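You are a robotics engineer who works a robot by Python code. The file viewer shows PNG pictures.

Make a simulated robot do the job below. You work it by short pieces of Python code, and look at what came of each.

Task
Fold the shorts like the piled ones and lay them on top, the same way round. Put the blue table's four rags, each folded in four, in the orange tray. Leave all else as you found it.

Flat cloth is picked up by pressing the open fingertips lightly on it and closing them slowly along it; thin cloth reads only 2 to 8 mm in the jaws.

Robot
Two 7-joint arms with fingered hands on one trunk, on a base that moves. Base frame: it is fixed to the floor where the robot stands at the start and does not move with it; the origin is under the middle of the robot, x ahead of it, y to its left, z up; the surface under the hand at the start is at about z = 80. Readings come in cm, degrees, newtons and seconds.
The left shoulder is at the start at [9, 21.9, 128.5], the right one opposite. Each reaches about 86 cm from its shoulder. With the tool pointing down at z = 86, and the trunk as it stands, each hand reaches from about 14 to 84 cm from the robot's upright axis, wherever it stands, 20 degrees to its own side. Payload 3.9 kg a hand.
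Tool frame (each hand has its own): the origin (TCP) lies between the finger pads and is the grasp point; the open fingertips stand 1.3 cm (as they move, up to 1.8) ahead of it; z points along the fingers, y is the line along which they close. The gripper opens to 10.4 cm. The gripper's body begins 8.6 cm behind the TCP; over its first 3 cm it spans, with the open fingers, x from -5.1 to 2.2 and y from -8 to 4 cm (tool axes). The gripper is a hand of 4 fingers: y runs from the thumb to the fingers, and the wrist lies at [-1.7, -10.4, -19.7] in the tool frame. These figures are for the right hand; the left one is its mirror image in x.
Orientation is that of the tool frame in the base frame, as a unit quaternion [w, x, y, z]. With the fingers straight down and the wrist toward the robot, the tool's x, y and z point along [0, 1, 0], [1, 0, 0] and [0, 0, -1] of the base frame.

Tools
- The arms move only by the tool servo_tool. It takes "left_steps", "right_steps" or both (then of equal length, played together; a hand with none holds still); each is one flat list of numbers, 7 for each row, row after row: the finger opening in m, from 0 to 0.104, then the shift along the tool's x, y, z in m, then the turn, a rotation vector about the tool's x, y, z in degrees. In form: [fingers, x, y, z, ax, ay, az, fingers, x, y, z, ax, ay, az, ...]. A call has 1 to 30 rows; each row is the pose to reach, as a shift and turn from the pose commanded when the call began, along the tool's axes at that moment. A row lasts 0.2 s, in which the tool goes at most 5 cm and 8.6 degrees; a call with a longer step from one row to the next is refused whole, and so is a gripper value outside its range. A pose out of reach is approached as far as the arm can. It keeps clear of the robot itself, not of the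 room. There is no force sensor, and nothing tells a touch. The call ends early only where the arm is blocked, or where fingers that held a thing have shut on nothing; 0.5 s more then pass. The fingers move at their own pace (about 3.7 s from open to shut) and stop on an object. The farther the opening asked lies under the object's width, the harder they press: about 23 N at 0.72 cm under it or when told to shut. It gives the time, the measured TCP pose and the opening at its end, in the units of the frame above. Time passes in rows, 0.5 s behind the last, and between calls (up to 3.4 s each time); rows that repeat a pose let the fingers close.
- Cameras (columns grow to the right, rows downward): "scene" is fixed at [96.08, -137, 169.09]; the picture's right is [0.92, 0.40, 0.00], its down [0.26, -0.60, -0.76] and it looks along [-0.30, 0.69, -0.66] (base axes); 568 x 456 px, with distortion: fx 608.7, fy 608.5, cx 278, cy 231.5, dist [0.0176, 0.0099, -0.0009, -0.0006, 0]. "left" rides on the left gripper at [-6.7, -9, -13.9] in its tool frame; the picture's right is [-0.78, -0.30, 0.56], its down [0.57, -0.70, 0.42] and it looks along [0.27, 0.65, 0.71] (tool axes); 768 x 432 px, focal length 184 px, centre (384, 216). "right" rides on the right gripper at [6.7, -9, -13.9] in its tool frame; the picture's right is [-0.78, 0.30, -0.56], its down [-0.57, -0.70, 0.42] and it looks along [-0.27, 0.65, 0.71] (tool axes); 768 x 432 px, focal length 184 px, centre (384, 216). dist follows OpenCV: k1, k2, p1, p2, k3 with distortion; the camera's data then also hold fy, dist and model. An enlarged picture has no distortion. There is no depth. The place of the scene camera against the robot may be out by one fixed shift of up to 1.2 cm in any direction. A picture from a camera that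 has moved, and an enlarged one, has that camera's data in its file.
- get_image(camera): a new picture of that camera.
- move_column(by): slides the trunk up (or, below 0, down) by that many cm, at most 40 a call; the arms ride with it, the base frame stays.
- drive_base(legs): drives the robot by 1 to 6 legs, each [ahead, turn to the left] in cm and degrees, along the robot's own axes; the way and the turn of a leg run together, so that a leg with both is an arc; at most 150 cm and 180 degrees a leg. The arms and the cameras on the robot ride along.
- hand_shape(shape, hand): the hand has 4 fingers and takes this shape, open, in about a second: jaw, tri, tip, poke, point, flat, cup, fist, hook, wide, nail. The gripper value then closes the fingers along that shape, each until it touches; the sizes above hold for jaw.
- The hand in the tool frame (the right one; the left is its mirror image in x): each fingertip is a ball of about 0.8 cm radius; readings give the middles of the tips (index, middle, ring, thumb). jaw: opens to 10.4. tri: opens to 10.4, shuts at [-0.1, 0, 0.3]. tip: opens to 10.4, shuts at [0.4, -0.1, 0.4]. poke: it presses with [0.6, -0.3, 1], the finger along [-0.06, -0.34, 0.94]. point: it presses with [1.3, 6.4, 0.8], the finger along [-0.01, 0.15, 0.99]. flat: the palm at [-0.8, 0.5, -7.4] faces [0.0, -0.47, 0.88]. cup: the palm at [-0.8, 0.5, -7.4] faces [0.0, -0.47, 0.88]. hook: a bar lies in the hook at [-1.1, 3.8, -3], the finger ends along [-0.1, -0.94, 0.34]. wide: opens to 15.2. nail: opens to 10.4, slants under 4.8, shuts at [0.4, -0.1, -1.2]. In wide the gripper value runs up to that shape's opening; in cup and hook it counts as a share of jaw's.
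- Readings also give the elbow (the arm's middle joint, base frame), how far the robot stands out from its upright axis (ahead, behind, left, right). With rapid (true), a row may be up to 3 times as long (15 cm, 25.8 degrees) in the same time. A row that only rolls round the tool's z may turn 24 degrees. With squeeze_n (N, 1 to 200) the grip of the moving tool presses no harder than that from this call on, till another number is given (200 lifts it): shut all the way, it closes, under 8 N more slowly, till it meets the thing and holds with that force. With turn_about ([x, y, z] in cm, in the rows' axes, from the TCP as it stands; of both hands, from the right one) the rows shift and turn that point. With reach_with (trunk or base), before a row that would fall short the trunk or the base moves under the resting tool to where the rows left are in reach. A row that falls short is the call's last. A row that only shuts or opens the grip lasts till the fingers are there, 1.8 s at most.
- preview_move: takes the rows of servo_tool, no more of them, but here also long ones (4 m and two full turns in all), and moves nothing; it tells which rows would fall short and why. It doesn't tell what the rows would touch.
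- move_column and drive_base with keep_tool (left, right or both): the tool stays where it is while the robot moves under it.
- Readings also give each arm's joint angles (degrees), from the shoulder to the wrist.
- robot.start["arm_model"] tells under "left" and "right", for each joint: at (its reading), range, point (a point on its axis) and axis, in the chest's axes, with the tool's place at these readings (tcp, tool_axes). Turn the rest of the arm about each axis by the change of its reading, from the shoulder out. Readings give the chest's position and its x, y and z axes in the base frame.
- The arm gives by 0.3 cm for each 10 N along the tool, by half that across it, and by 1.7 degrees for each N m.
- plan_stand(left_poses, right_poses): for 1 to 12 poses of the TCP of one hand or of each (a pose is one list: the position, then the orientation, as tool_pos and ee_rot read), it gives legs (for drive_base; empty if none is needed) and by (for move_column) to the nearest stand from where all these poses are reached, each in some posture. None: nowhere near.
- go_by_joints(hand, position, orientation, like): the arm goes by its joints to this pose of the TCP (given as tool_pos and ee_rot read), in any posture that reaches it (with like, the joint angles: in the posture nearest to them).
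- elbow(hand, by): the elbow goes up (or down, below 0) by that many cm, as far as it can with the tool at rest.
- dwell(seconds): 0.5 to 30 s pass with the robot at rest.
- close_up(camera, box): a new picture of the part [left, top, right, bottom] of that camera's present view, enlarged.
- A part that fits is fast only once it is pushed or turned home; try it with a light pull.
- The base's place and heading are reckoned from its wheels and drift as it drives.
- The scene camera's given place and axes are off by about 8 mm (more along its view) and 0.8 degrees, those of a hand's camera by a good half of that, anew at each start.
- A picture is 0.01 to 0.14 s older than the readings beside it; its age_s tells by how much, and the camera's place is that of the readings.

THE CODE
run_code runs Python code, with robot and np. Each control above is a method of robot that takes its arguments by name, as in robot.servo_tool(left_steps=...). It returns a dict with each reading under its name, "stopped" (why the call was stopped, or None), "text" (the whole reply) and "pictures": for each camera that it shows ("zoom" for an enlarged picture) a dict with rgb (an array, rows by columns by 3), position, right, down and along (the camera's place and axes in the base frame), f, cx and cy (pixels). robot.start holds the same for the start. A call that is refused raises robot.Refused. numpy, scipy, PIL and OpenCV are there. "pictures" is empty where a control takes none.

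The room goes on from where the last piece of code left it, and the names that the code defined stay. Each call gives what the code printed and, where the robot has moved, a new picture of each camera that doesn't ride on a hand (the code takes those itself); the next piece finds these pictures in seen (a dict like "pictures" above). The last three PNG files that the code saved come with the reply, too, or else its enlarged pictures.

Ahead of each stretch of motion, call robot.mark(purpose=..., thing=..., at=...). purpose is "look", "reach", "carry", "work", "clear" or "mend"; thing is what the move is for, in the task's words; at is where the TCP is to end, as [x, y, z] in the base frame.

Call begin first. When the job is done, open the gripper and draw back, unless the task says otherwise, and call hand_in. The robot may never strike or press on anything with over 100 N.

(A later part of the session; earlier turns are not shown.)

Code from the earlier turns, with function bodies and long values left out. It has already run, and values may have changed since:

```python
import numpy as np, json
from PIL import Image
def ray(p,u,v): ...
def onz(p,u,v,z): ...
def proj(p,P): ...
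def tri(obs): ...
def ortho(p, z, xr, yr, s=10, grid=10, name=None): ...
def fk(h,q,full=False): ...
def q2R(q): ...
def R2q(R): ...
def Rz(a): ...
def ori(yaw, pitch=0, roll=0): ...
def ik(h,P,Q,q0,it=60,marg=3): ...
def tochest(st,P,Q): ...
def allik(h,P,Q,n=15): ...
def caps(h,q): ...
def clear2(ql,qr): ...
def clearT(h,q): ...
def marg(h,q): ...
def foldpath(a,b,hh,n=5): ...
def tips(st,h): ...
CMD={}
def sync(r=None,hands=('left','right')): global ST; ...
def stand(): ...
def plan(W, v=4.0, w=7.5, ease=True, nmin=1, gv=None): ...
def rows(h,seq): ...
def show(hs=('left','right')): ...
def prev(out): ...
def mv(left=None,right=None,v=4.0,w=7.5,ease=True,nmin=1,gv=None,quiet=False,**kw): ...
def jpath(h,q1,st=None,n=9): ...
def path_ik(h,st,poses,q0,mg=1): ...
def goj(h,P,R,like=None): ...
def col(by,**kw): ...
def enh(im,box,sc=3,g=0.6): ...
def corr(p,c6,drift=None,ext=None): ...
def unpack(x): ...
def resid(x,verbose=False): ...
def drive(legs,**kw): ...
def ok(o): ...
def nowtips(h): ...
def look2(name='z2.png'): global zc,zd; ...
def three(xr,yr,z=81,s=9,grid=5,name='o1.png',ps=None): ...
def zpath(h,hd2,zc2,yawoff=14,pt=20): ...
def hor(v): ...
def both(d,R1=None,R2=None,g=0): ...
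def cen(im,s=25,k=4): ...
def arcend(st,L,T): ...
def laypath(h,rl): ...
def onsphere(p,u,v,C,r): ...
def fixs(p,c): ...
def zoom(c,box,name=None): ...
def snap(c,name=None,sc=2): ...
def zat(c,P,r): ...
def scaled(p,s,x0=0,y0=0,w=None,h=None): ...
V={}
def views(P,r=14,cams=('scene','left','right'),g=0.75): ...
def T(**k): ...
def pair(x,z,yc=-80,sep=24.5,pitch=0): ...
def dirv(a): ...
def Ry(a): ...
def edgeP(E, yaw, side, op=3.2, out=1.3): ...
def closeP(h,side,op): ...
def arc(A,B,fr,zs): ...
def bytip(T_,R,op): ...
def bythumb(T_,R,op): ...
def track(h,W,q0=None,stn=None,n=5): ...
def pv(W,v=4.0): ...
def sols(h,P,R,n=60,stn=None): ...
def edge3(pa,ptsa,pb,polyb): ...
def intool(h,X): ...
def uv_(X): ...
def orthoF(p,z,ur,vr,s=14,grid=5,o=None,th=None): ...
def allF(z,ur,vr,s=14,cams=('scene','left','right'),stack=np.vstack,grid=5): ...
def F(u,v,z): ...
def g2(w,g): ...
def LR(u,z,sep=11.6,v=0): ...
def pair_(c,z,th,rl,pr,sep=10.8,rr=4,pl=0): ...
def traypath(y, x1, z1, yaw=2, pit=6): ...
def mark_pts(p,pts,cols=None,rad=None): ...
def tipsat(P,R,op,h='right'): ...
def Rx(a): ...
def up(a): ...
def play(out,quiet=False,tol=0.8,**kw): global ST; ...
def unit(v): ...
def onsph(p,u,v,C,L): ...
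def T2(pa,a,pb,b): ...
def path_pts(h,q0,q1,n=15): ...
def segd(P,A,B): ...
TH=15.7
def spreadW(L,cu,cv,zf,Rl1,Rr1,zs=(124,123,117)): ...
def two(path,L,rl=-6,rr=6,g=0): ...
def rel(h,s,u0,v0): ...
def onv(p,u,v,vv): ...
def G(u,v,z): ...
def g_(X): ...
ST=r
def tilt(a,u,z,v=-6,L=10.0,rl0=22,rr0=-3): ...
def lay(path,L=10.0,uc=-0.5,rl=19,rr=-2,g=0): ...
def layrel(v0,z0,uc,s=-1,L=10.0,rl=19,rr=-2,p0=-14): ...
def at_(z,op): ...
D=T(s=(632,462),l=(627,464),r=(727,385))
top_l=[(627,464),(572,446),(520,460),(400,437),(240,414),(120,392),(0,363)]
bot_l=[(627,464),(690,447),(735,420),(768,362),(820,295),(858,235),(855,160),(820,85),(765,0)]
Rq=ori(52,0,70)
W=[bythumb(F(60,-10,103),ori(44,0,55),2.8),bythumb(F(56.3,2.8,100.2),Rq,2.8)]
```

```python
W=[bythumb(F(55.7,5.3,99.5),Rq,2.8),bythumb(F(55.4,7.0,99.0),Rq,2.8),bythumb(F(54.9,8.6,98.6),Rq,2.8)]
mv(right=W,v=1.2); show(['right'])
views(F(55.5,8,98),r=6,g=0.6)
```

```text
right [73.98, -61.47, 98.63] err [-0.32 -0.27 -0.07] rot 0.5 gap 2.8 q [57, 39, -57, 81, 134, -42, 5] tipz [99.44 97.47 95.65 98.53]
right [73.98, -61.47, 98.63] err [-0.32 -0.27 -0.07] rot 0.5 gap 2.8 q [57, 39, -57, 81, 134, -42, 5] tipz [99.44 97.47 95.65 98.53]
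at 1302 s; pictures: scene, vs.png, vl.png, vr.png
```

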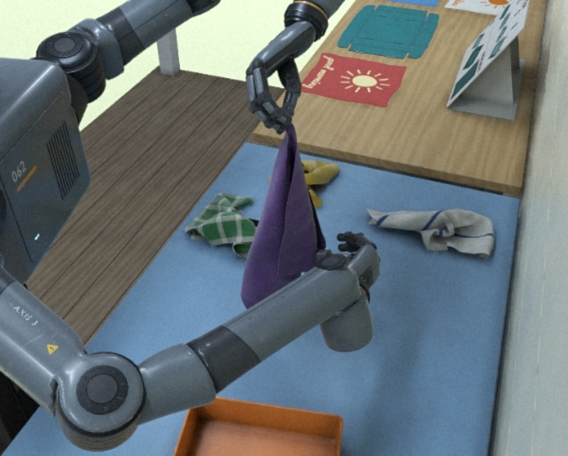

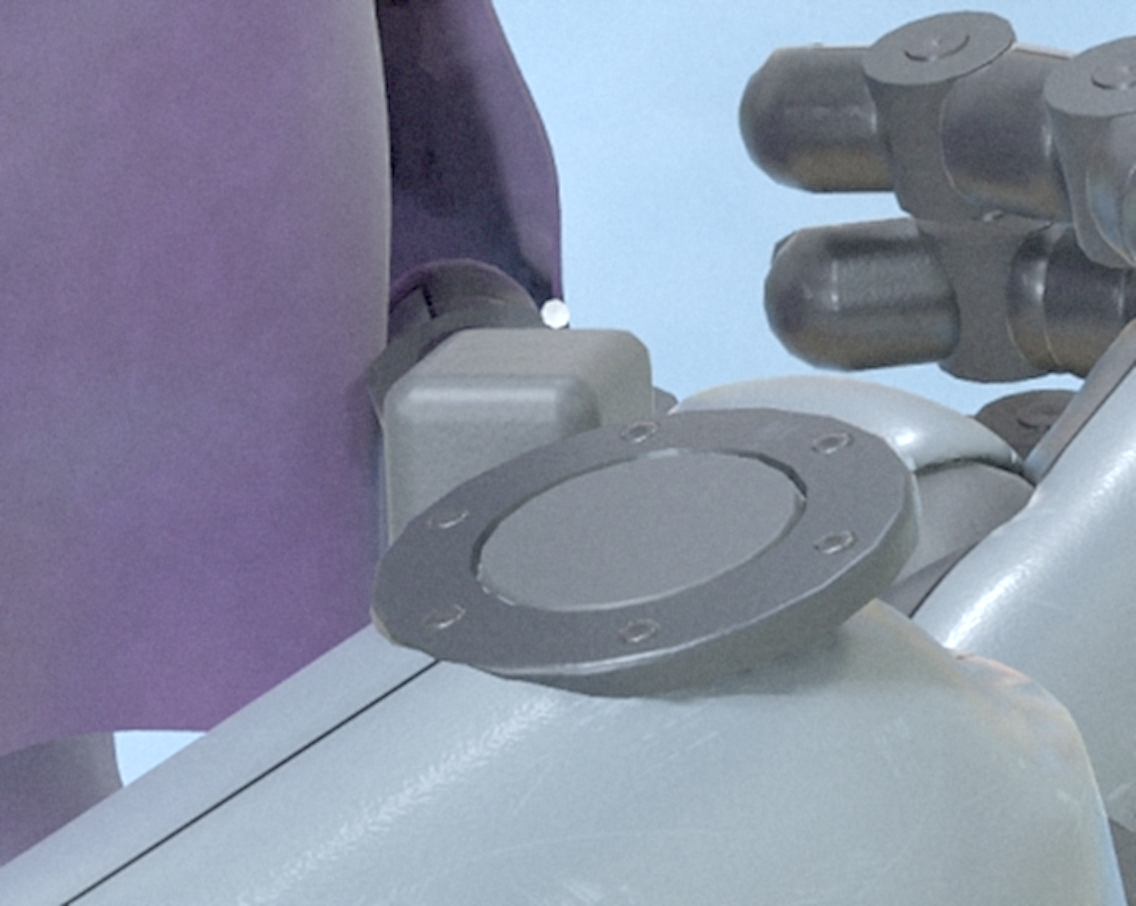

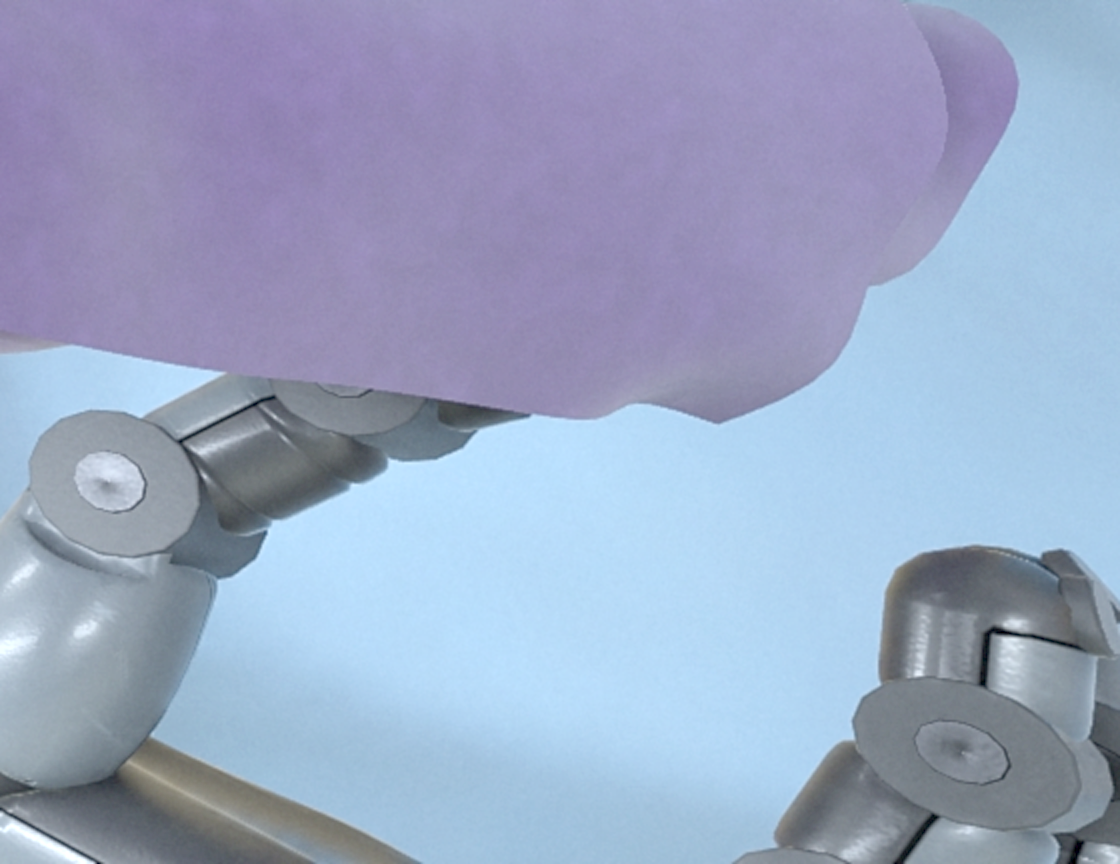

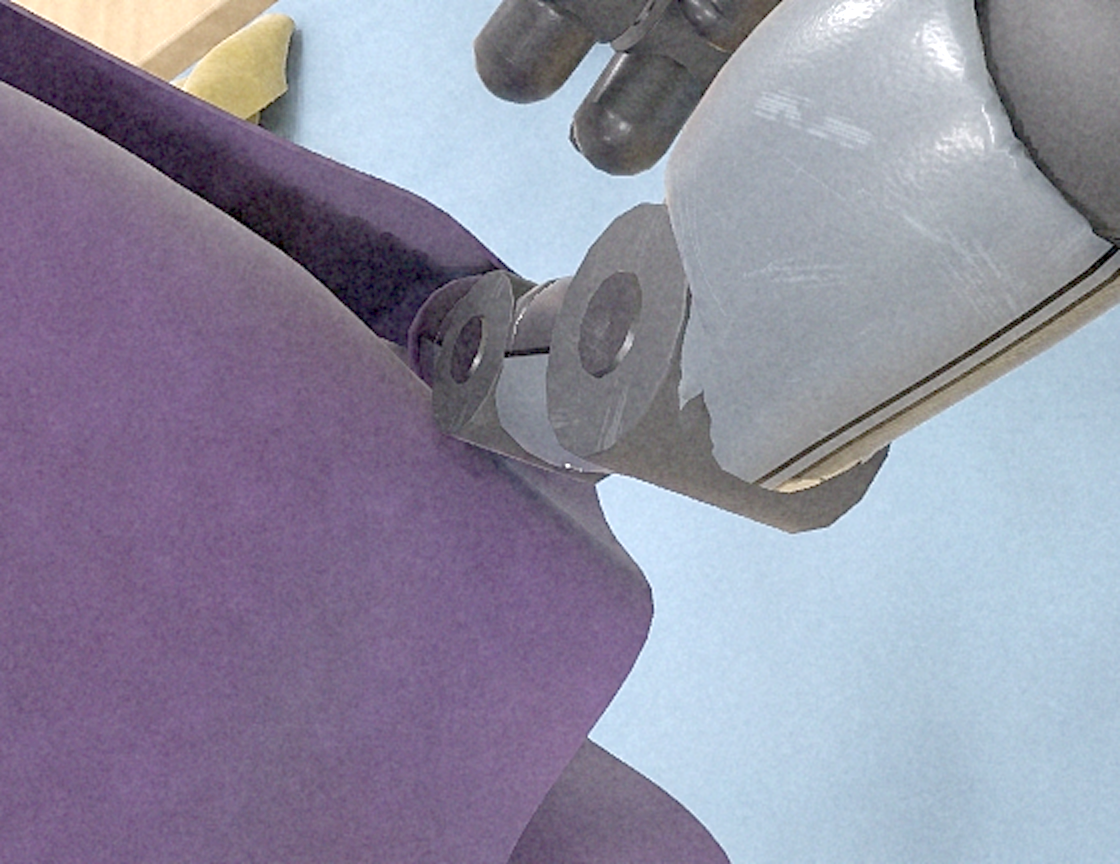

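```python
top_l=[(718,423),(640,403),(590,419),(440,400),(240,374),(70,344)]
for X,e in edge3(V['r'],[(520,277),(490,255),(450,222),(415,195),(350,165),(260,125)],V['l'],top_l): print('top',uv_(X),intool('right',X).round(1),round(e,2))
for X,e in edge3(V['s'],[(561,290),(559,200),(545,130),(520,60),(492,0)],V['l'],top_l): print('top s',uv_(X),intool('right',X).round(1),round(e,2))
Xi=T(r=(521,60),l=(962,615),s=(805,120)); print('index',intool('right',Xi).round(2), ST['right_fingertips'])
o_,d_=ray(V['l'],718,423); Dn=o_+d_*((97.0-o_[2])/d_[2]); print(uv_(Dn),intool('right',Dn).round(1))
for px in [(790,392),(840,352),(866,288),(915,205)]:
    X=onz(V['l'],*px,96.6); print(uv_(X),intool('right',X).round(1))
```

```text
top [55.6  9.6 97.9] [-0.5 -1.   0.8] 0.07
top [55.5  9.8 98.4] [ 0.  -1.   0.9] 0.07
top [55.4 10.1 99.1] [ 0.7 -0.9  1. ] 0.09
top [55.3 10.3 99.6] [ 1.3 -0.8  1. ] 0.1
top [ 55.1  10.7 100.5] [ 2.3 -0.8  1.2] 0.0
top [ 54.6  10.6 101.9] [ 3.7 -1.3  0.8] 0.0
top s [55.3  9.5 98.7] [ 0.2 -1.4  0.8] 0.0
top s [55.2 10.  99.4] [ 1.1 -1.2  0.9] 0.0
top s [ 55.   10.2 100.1] [ 1.9 -1.2  1. ] 0.0
top s [ 54.7   9.7 101.5] [ 3.1 -1.7  0.2] 0.0
top s [ 54.4   9.5 102.4] [ 3.9 -2.1 -0.1] 0.0
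[ 74.6 -59.3  99.4] [0.28 0.15 0.16]
index [0.96 1.7  0.67] [[0.98, 2.22, 0.33], [-1.08, 2.17, 0.42], [-3.15, 2.18, 0.07], [0.01, -2.27, 0.32]]
[55.7  9.1 97. ] [-1.5 -1.2  0.8]
[55.4  9.8 96.6] [-1.7 -1.1  1.6]
[54.9 10.4 96.6] [-1.4 -1.1  2.4]
[54.1 11.  96.6] [-1.1 -1.4  3.2]
[53.2 11.8 96.6] [-0.7 -1.7  4.3]
at 1302 s; pictures: none, as the robot has not moved
```

```python
Rq=ori(57,0,70)
mv(right=[bythumb(F(55.0,9.0,100.8),Rq,2.8)],v=0.8); show(['right'])
views(F(55.5,9,99),r=6,g=0.6)
```

```text
right [73.87, -60.92, 100.86] err [-0.28 -0.26 -0.04] rot 0.6 gap 2.8 q [60, 36, -56, 77, 136, -49, 4] tipz [101.67  99.7   97.88 100.76]
right [73.87, -60.92, 100.86] err [-0.28 -0.26 -0.04] rot 0.6 gap 2.8 q [60, 36, -56, 77, 136, -49, 4] tipz [101.67  99.7   97.88 100.76]
at 1305 s; pictures: scene, vs.png, vl.png, vr.png
```

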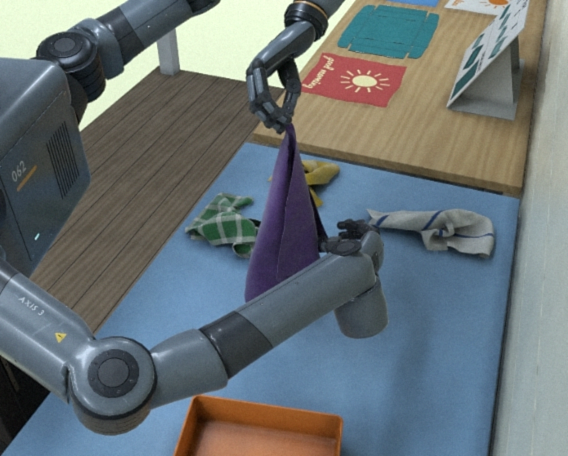

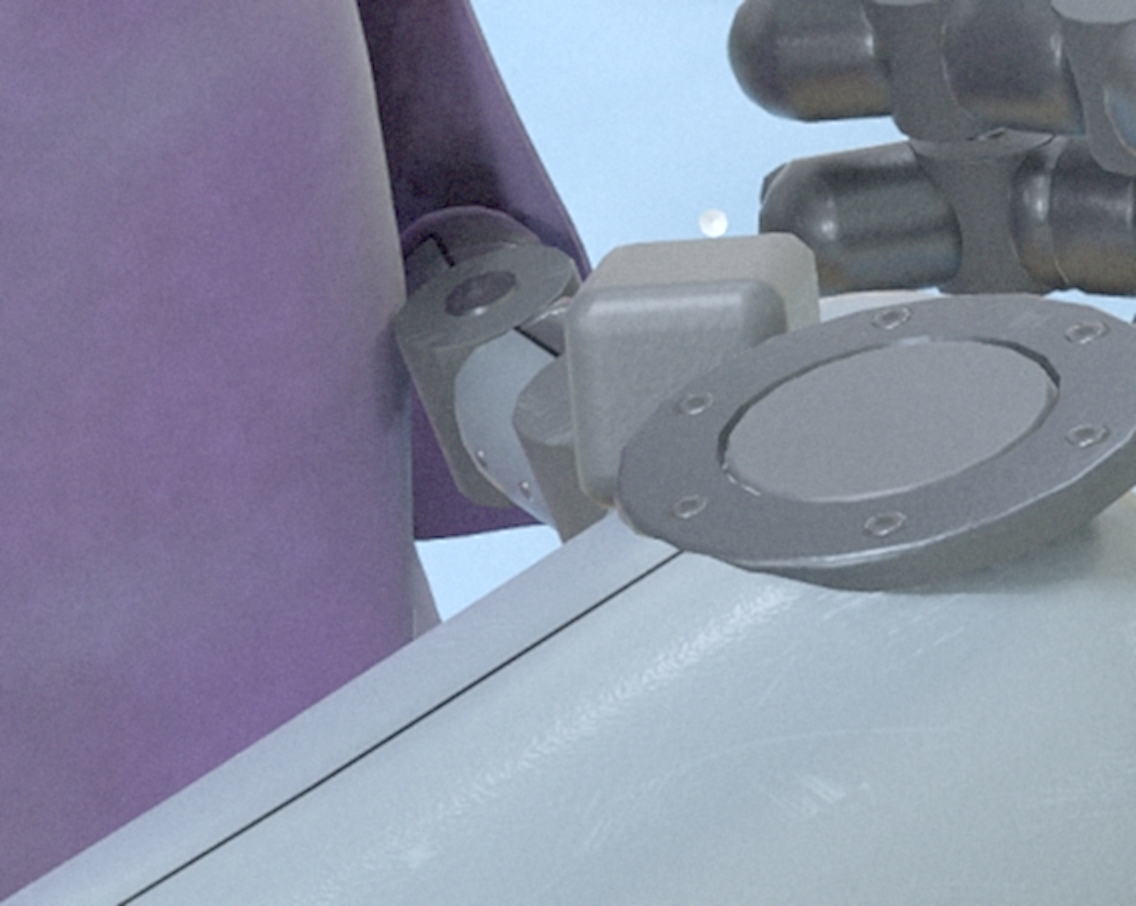

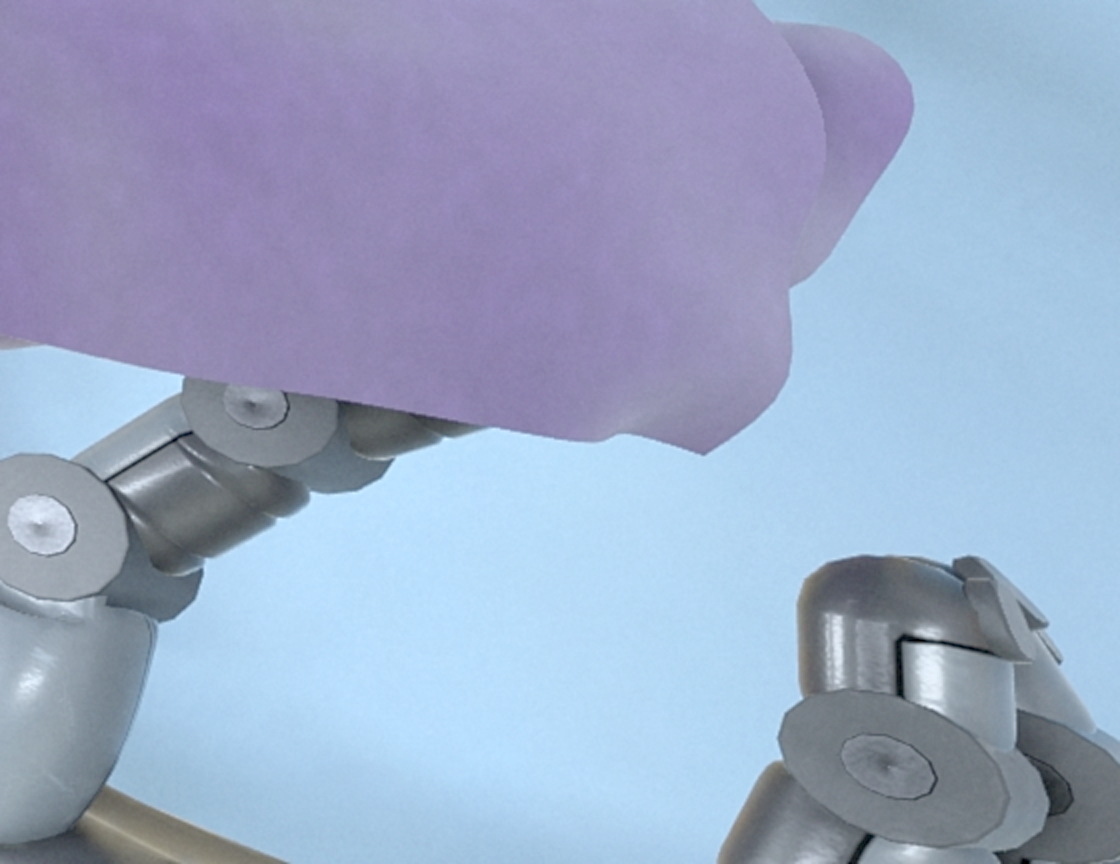

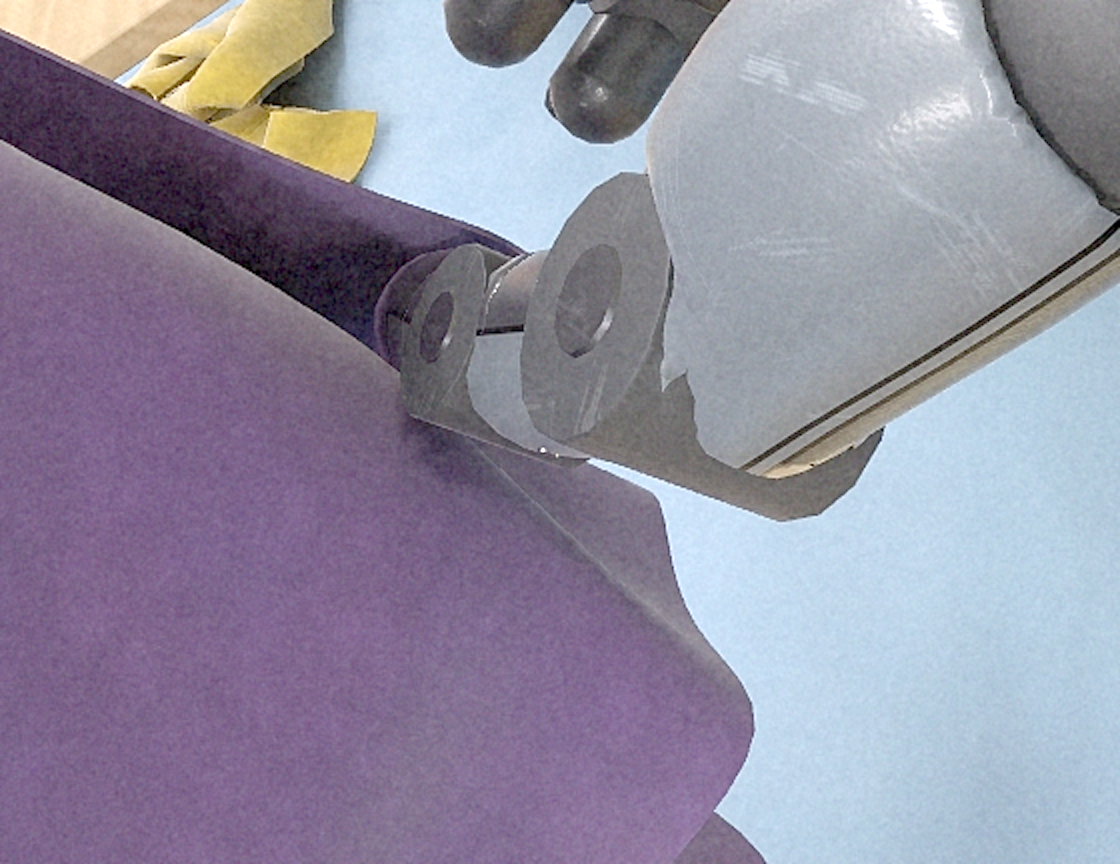

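```python
top_l=[(704,455),(660,440),(625,434),(590,442),(490,428),(340,400),(185,374),(40,344)]
for X,e in edge3(V['r'],[(525,252),(490,234),(440,212),(360,185),(260,146),(150,98)],V['l'],top_l): print('top',uv_(X),intool('right',X).round(1),round(e,2))
for X,e in edge3(V['s'],[(588,265),(560,200),(520,110),(470,0)],V['l'],top_l): print('top s',uv_(X),intool('right',X).round(1),round(e,2))
for px,z in [((704,455),97.0),((778,400),96.6),((790,290),96.4),((822,170),96.2)]:
    X=onz(V['l'],*px,z); print(uv_(X),intool('right',X).round(1))
bot_l=[(704,455),(778,400),(792,350),(790,290),(810,210),(826,140),(815,80),(770,20)]
for X,e in edge3(V['s'],[(545,524),(480,533),(415,541)],V['l'],bot_l): print('bot s',uv_(X),intool('right',X).round(1),round(e,2))
```

```text
top [55.9 10.5 99.4] [-1.1 -0.5  1.2] 0.03
top [55.8 10.6 99.9] [-0.6 -0.5  1.3] 0.0
top [ 55.5  10.8 100.7] [ 0.2 -0.7  1.3] 0.0
top [ 55.   10.2 102.2] [ 1.6 -1.3  0.7] 0.0
top [ 54.6  10.1 103.6] [ 3.  -1.8  0.4] 0.0
top [ 54.1  10.1 105. ] [ 4.5 -2.1  0.2] 0.0
top s [ 55.6  10.4 100.1] [-0.4 -0.8  1.2] 0.0
top s [ 55.3   9.9 101.3] [ 0.7 -1.4  0.6] 0.0
top s [ 54.8   9.8 102.6] [ 1.9 -1.8  0.4] 0.0
top s [ 54.3   9.6 104. ] [ 3.3 -2.3  0.1] 0.0
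[56.4  9.3 97. ] [-3.8 -0.9  1. ]
[55.8 10.2 96.6] [-3.8 -0.9  2.1]
[54.3 10.8 96.4] [-3.5 -1.6  3.5]
[52.8 11.6 96.2] [-3.2 -2.2  5.1]
bot s [55.3 10.4 96.6] [-3.7 -1.   2.6] 0.0
bot s [54.7 10.6 96.2] [-3.8 -1.4  3.2] 0.0
bot s [54.  10.8 95.9] [-3.9 -1.8  3.9] 0.01
at 1305 s; pictures: none, as the robot has not moved
```

```python
WL=[(F(46,5,124),ori(TH-168,0,45),0)]
Rq2=ori(72,0,70)
WR=[bythumb(F(52.8,6.3,99.3),Rq2,2.8)]
track('left',WL); track('right',WR); pv({'left':WL,'right':WR});
```

```text
left [ 65. -69. 124.] [  65   51  -18  101  138 -101 -102] 0.0
right [ 72. -64.  99.] [ 50  19 -30  66 112 -80   3] 0.0
every row is in reach
left fingertips at the last pose, as now bent (base frame): [[64.6, -68.7, 123.3], [64.9, -70.0, 124.6], [65.9, -70.7, 126.1], [65.2, -68.9, 124.3]]
right fingertips at the last pose, as now bent (base frame): [[72.0, -61.5, 100.0], [72.6, -61.7, 98.2], [73.6, -62.0, 96.4], [71.0, -65.9, 99.2]]
at 1305 s; pictures: scene
```

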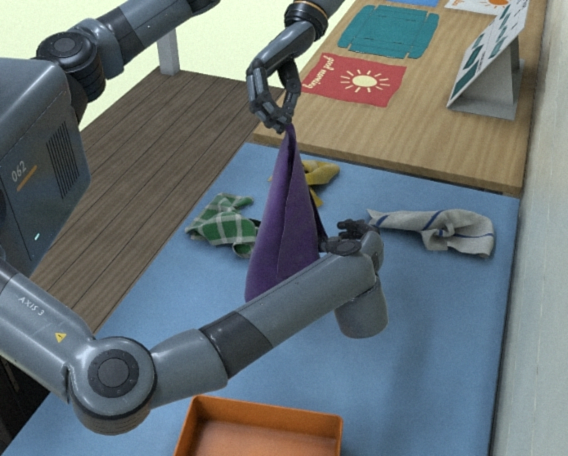

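```python
robot.mark(purpose='reach',thing='purple rag: second corner',at=WR[0][0].tolist())
mv(left=WL,right=WR,v=1.2,w=3.5); show(); Rq=Rq2
views(F(53,7,99),r=6,g=0.6)
```

```text
left [65.2, -68.66, 124.06] err [ 0.07 -0.02  0.06] rot 0.3 gap 0.04 q [80, 66, -42, 100, 153, -90, -115] tipz [123.41 124.64 126.2  124.36]
right [71.95, -63.71, 99.34] err [-0.32 -0.17 -0.06] rot 0.4 gap 2.8 q [61, 30, -53, 64, 138, -69, -6] tipz [100.14  98.18  96.35  99.25]
left [65.2, -68.66, 124.06] err [ 0.07 -0.02  0.06] rot 0.3 gap 0.04 q [80, 66, -42, 100, 153, -90, -115] tipz [123.41 124.64 126.2  124.36]
right [71.95, -63.71, 99.34] err [-0.32 -0.17 -0.06] rot 0.4 gap 2.8 q [61, 30, -53, 64, 138, -69, -6] tipz [100.14  98.18  96.35  99.25]
at 1308 s; pictures: scene, vs.png, vl.png, vr.png
```

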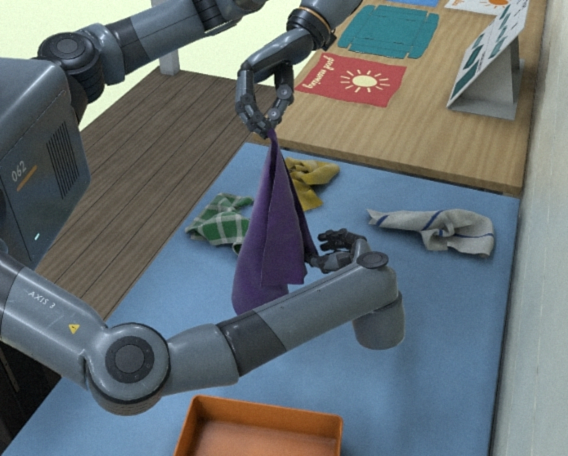

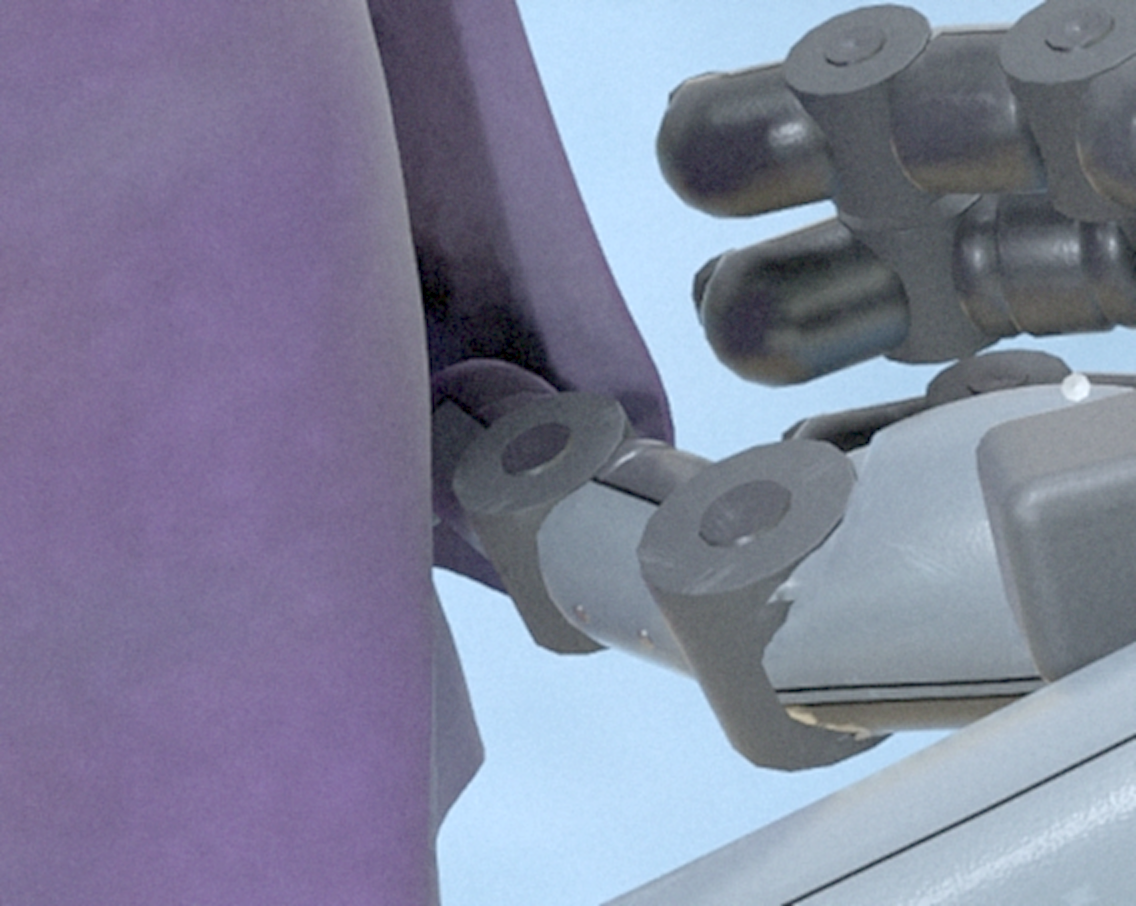

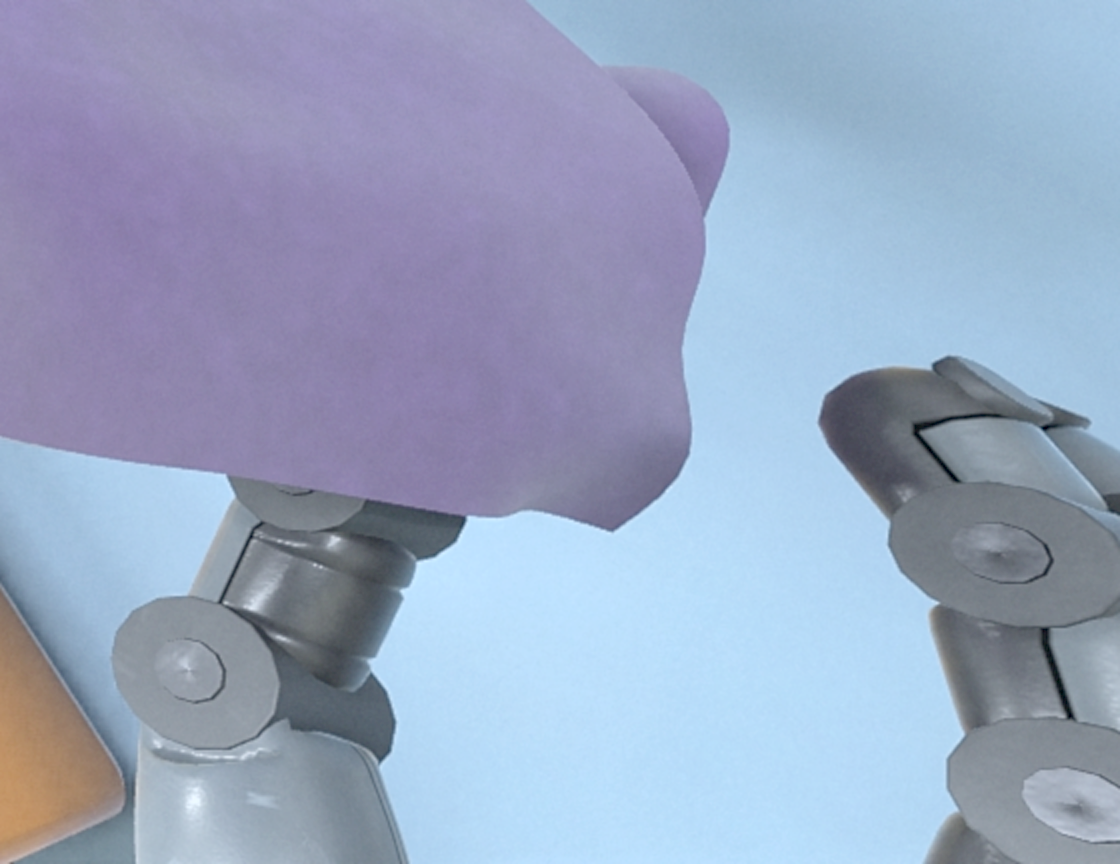

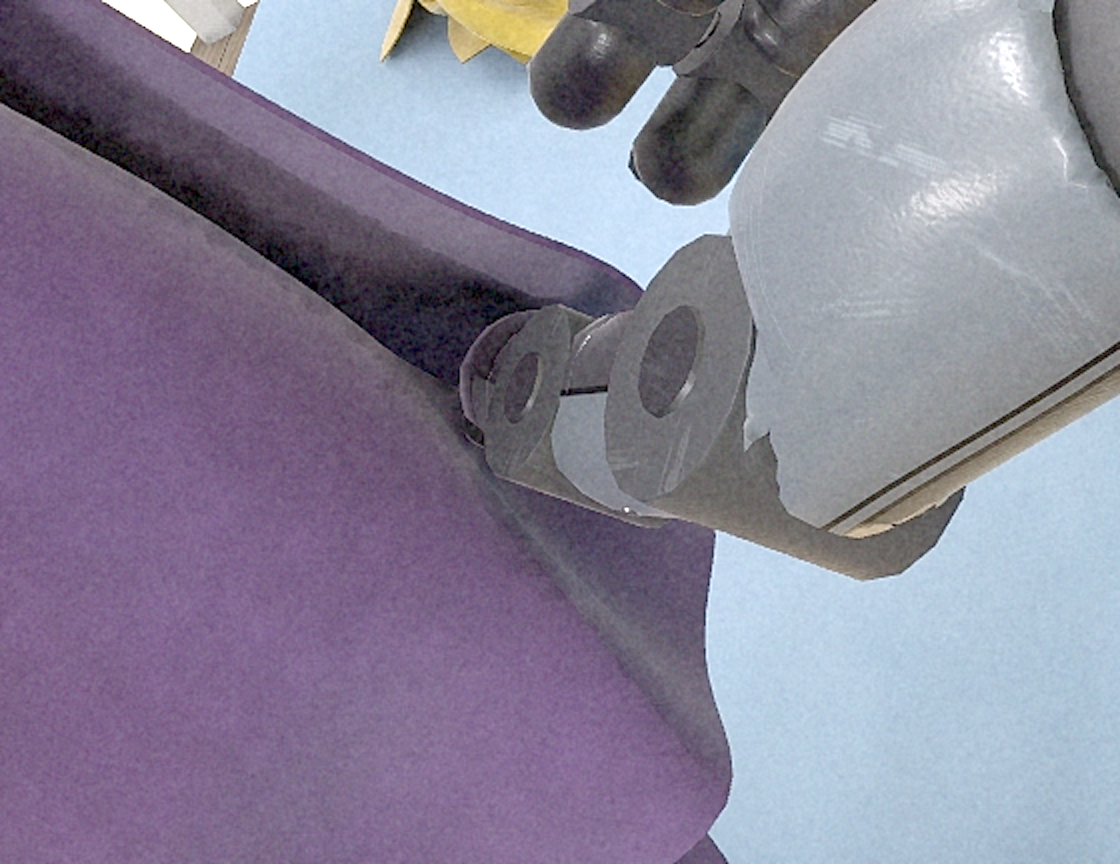

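```python
top_l=[(612,531),(570,518),(525,510),(490,518),(370,500),(230,474),(100,456),(0,437)]
for X,e in edge3(V['r'],[(640,290),(600,259),(520,227),(420,182),(300,115)],V['l'],top_l): print('top',uv_(X),intool('right',X).round(1),round(e,2))
for X,e in edge3(V['s'],[(674,435),(660,375),(620,290),(580,190),(545,80)],V['l'],top_l): print('top s',uv_(X),intool('right',X).round(1),round(e,2))
for px,z in [((612,531),97.0),((665,490),96.7),((690,440),96.5),((682,350),96.3),((705,240),96.1)]:
    X=onz(V['l'],*px,z); print(uv_(X),intool('right',X).round(1))
bot_l=[(612,531),(665,490),(690,440),(682,350),(705,240),(680,160),(610,75)]
for X,e in edge3(V['s'],[(505,592),(470,577),(437,567)],V['l'],bot_l): print('bot s',uv_(X),intool('right',X).round(1),round(e,2))
```

```text
top [54.3  6.4 99.5] [-0.3 -1.3 -0.9] 0.0
top [ 54.2   6.5 100.1] [ 0.4 -1.2 -0.9] 0.0
top [ 53.8   6.3 101.3] [ 1.6 -1.7 -1.2] 0.0
top [ 53.4   6.2 102.6] [ 2.9 -2.  -1.3] 0.01
top [ 52.9   6.3 104. ] [ 4.4 -2.1 -1.4] 0.0
top s [54.1  6.3 99.9] [ 0.2 -1.5 -0.9] 0.0
top s [ 53.9   6.1 100.8] [ 1.  -1.7 -1.2] 0.0
top s [ 53.5   6.1 101.9] [ 2.2 -2.  -1.3] 0.0
top s [ 53.1   6.1 103.1] [ 3.5 -2.2 -1.3] 0.0
top s [ 52.7   6.2 104.3] [ 4.7 -2.3 -1.4] 0.01
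[54.8  5.4 97. ] [-2.9 -1.8 -0.9]
[54.5  6.2 96.7] [-2.9 -1.4 -0.2]
[53.9  6.8 96.5] [-2.9 -1.2  0.6]
[52.8  7.4 96.3] [-2.6 -1.3  1.9]
[51.6  8.4 96.1] [-2.3 -1.1  3.5]
bot s [52.4  7.7 96.2] [-2.5 -1.2  2.4] 0.01
bot s [52.   8.  96.1] [-2.5 -1.2  2.9] 0.01
bot s [51.7  8.3 95.9] [-2.5 -1.2  3.4] 0.0
at 1308 s; pictures: none, as the robot has not moved
```

```python
P,R,_=CMD['right']; P1=P+R@np.array([-0.6,0,0.45])
mv(right=[(P1,R,2.8),(P1+R@np.array([0,-1.2,0.1]),R,0),(None,None,0)],gv=0.5,v=1.0); show()
views(F(53,7,99),r=6,g=0.6,cams=('left','right'))
```

```text
right [71.33, -64.78, 98.56] err [-0.28 -0.19 -0.09] rot 0.4 gap 0.0 q [59, 32, -53, 68, 138, -68, -6] tipz [99.05 97.35 95.86 98.43]
left [65.2, -68.7, 124.05] err [ 0.07 -0.06  0.05] rot 0.2 gap 0.04 q [80, 66, -42, 100, 153, -90, -115] tipz [123.4  124.63 126.19 124.35]
right [71.33, -64.78, 98.56] err [-0.28 -0.19 -0.09] rot 0.4 gap 0.0 q [59, 32, -53, 68, 138, -68, -6] tipz [99.05 97.35 95.86 98.43]
at 1312 s; pictures: scene, vl.png, vr.png
```

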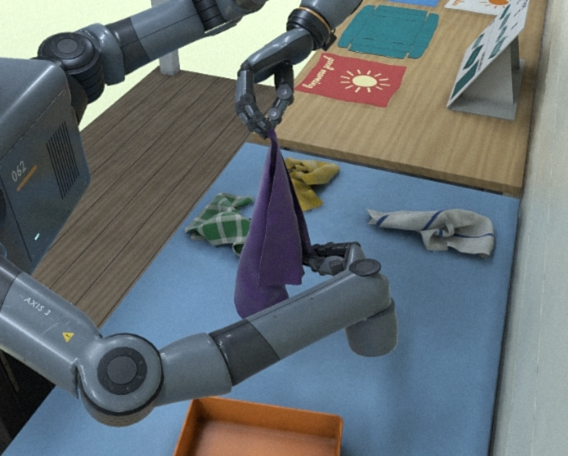

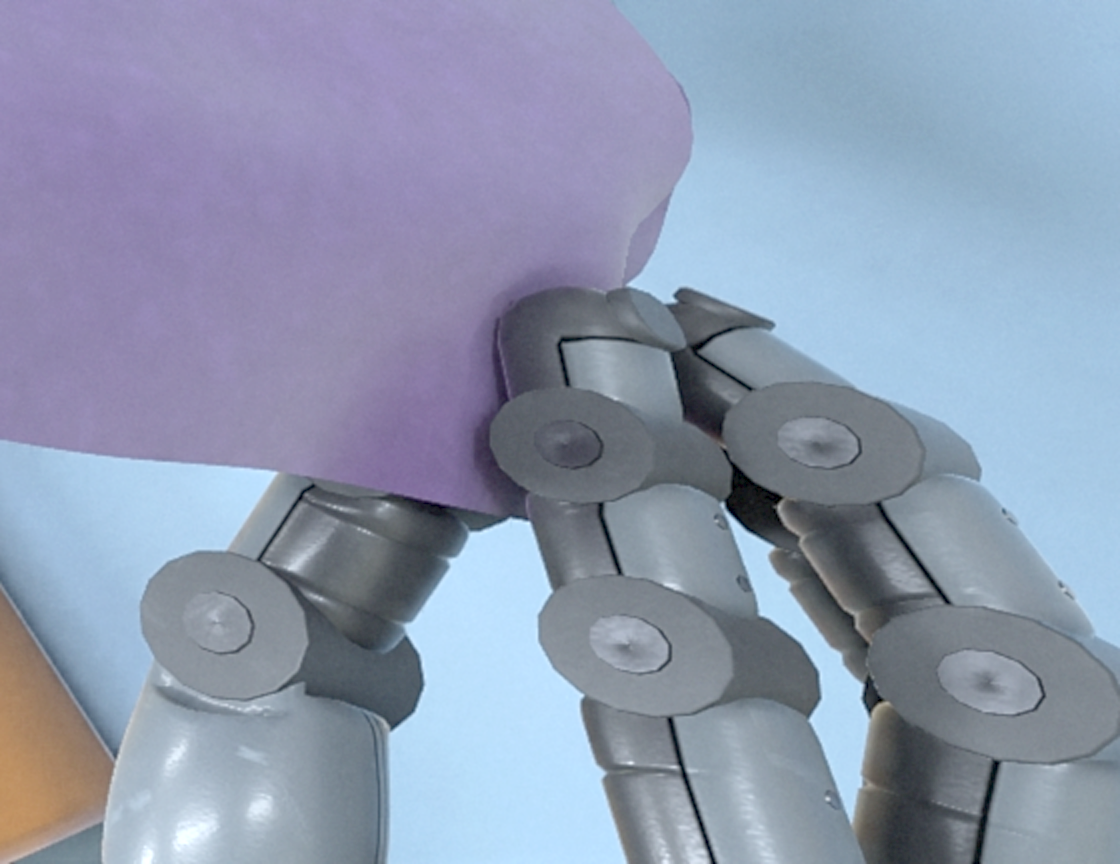

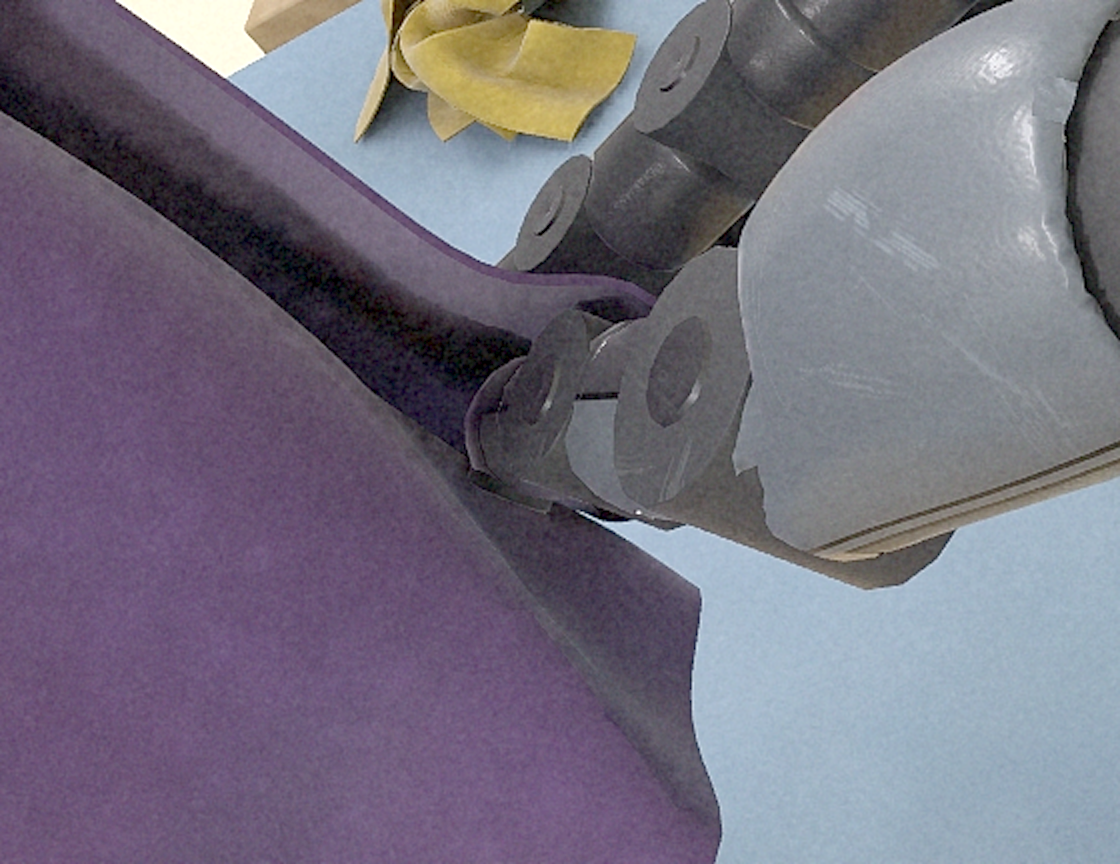

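```python
print(uv_(CMD['right'][0]))
WR=[(F(58,3,105),ori(TH+52,0,52),0),(F(59,-3,114),ori(TH+46,0,15),0),(F(55,-4,123),ori(TH+40,0,-25),0)]
WL=[(F(44,9,123),ori(TH-168,0,45),0),(F(43,12,119),ori(TH-166,0,40),0),(F(44,14,112),ori(TH-160,0,30),0)]
track('right',WR+[(F(52,-2,124),ori(TH+40,0,-45),0)]); track('left',WL); pv({'left':WL,'right':WR});
```

```text
[53.3  7.1 98.7]
right [ 77. -67. 105.] [ 56  32 -33  78 108 -76   8] 0.0
right [ 80. -73. 114.] [ 68  51 -41 101  90 -74  19] 0.0
right [ 76. -75. 123.] [ 98  61 -64 120  73 -83  35] 0.0
right [ 73. -74. 124.] [117  57 -83 128  66 -87  42] 0.0
left [ 62. -65. 123.] [  58   56  -12  106  142 -102 -102] 0.0
left [ 60. -63. 119.] [  52   62  -12  111  142 -103 -104] 0.0
left [ 61. -61. 112.] [  50   68  -22  113  137  -99 -104] 0.0
every row is in reach
left fingertips at the last pose, as now bent (base frame): [[60.1, -60.5, 111.4], [60.7, -62.0, 112.3], [62.1, -62.9, 113.5], [60.9, -60.8, 112.3]]
right fingertips at the last pose, as now bent (base frame): [[75.8, -74.6, 122.3], [77.5, -75.2, 122.9], [78.2, -76.6, 124.2], [75.6, -76.0, 122.6]]
at 1315 s; pictures: scene
```

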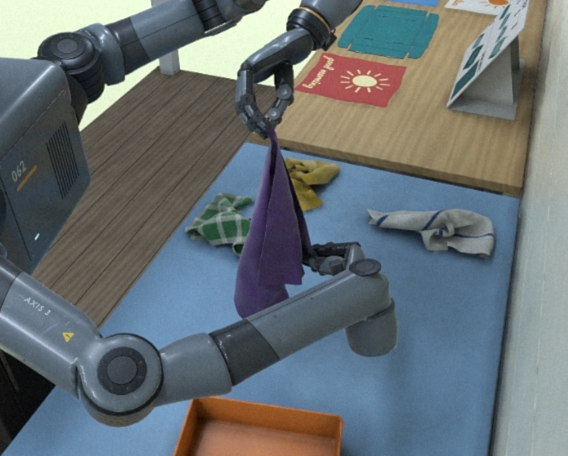

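```python
robot.mark(purpose='mend',thing='purple rag: unroll it between both hands',at=WR[-1][0].tolist())
mv(left=WL,right=WR,v=3.0); show()
views(F(50,5,106),r=22,g=0.65)
```

```text
left [60.85, -60.53, 112.04] err [ 0.08 -0.01  0.04] rot 0.2 gap 0.04 q [67, 80, -45, 113, 146, -90, -114] tipz [111.49 112.26 113.54 112.31]
right [76.03, -75.11, 122.89] err [-0.2  -0.24 -0.11] rot 0.4 gap 0.0 q [104, 64, -71, 122, 76, -78, 36] tipz [122.2  122.77 124.16 122.52]
left [60.85, -60.53, 112.04] err [ 0.08 -0.01  0.04] rot 0.2 gap 0.04 q [67, 80, -45, 113, 146, -90, -114] tipz [111.49 112.26 113.54 112.31]
right [76.03, -75.11, 122.89] err [-0.2  -0.24 -0.11] rot 0.4 gap 0.0 q [104, 64, -71, 122, 76, -78, 36] tipz [122.2  122.77 124.16 122.52]
at 1320 s; pictures: scene, vs.png, vl.png, vr.png
```

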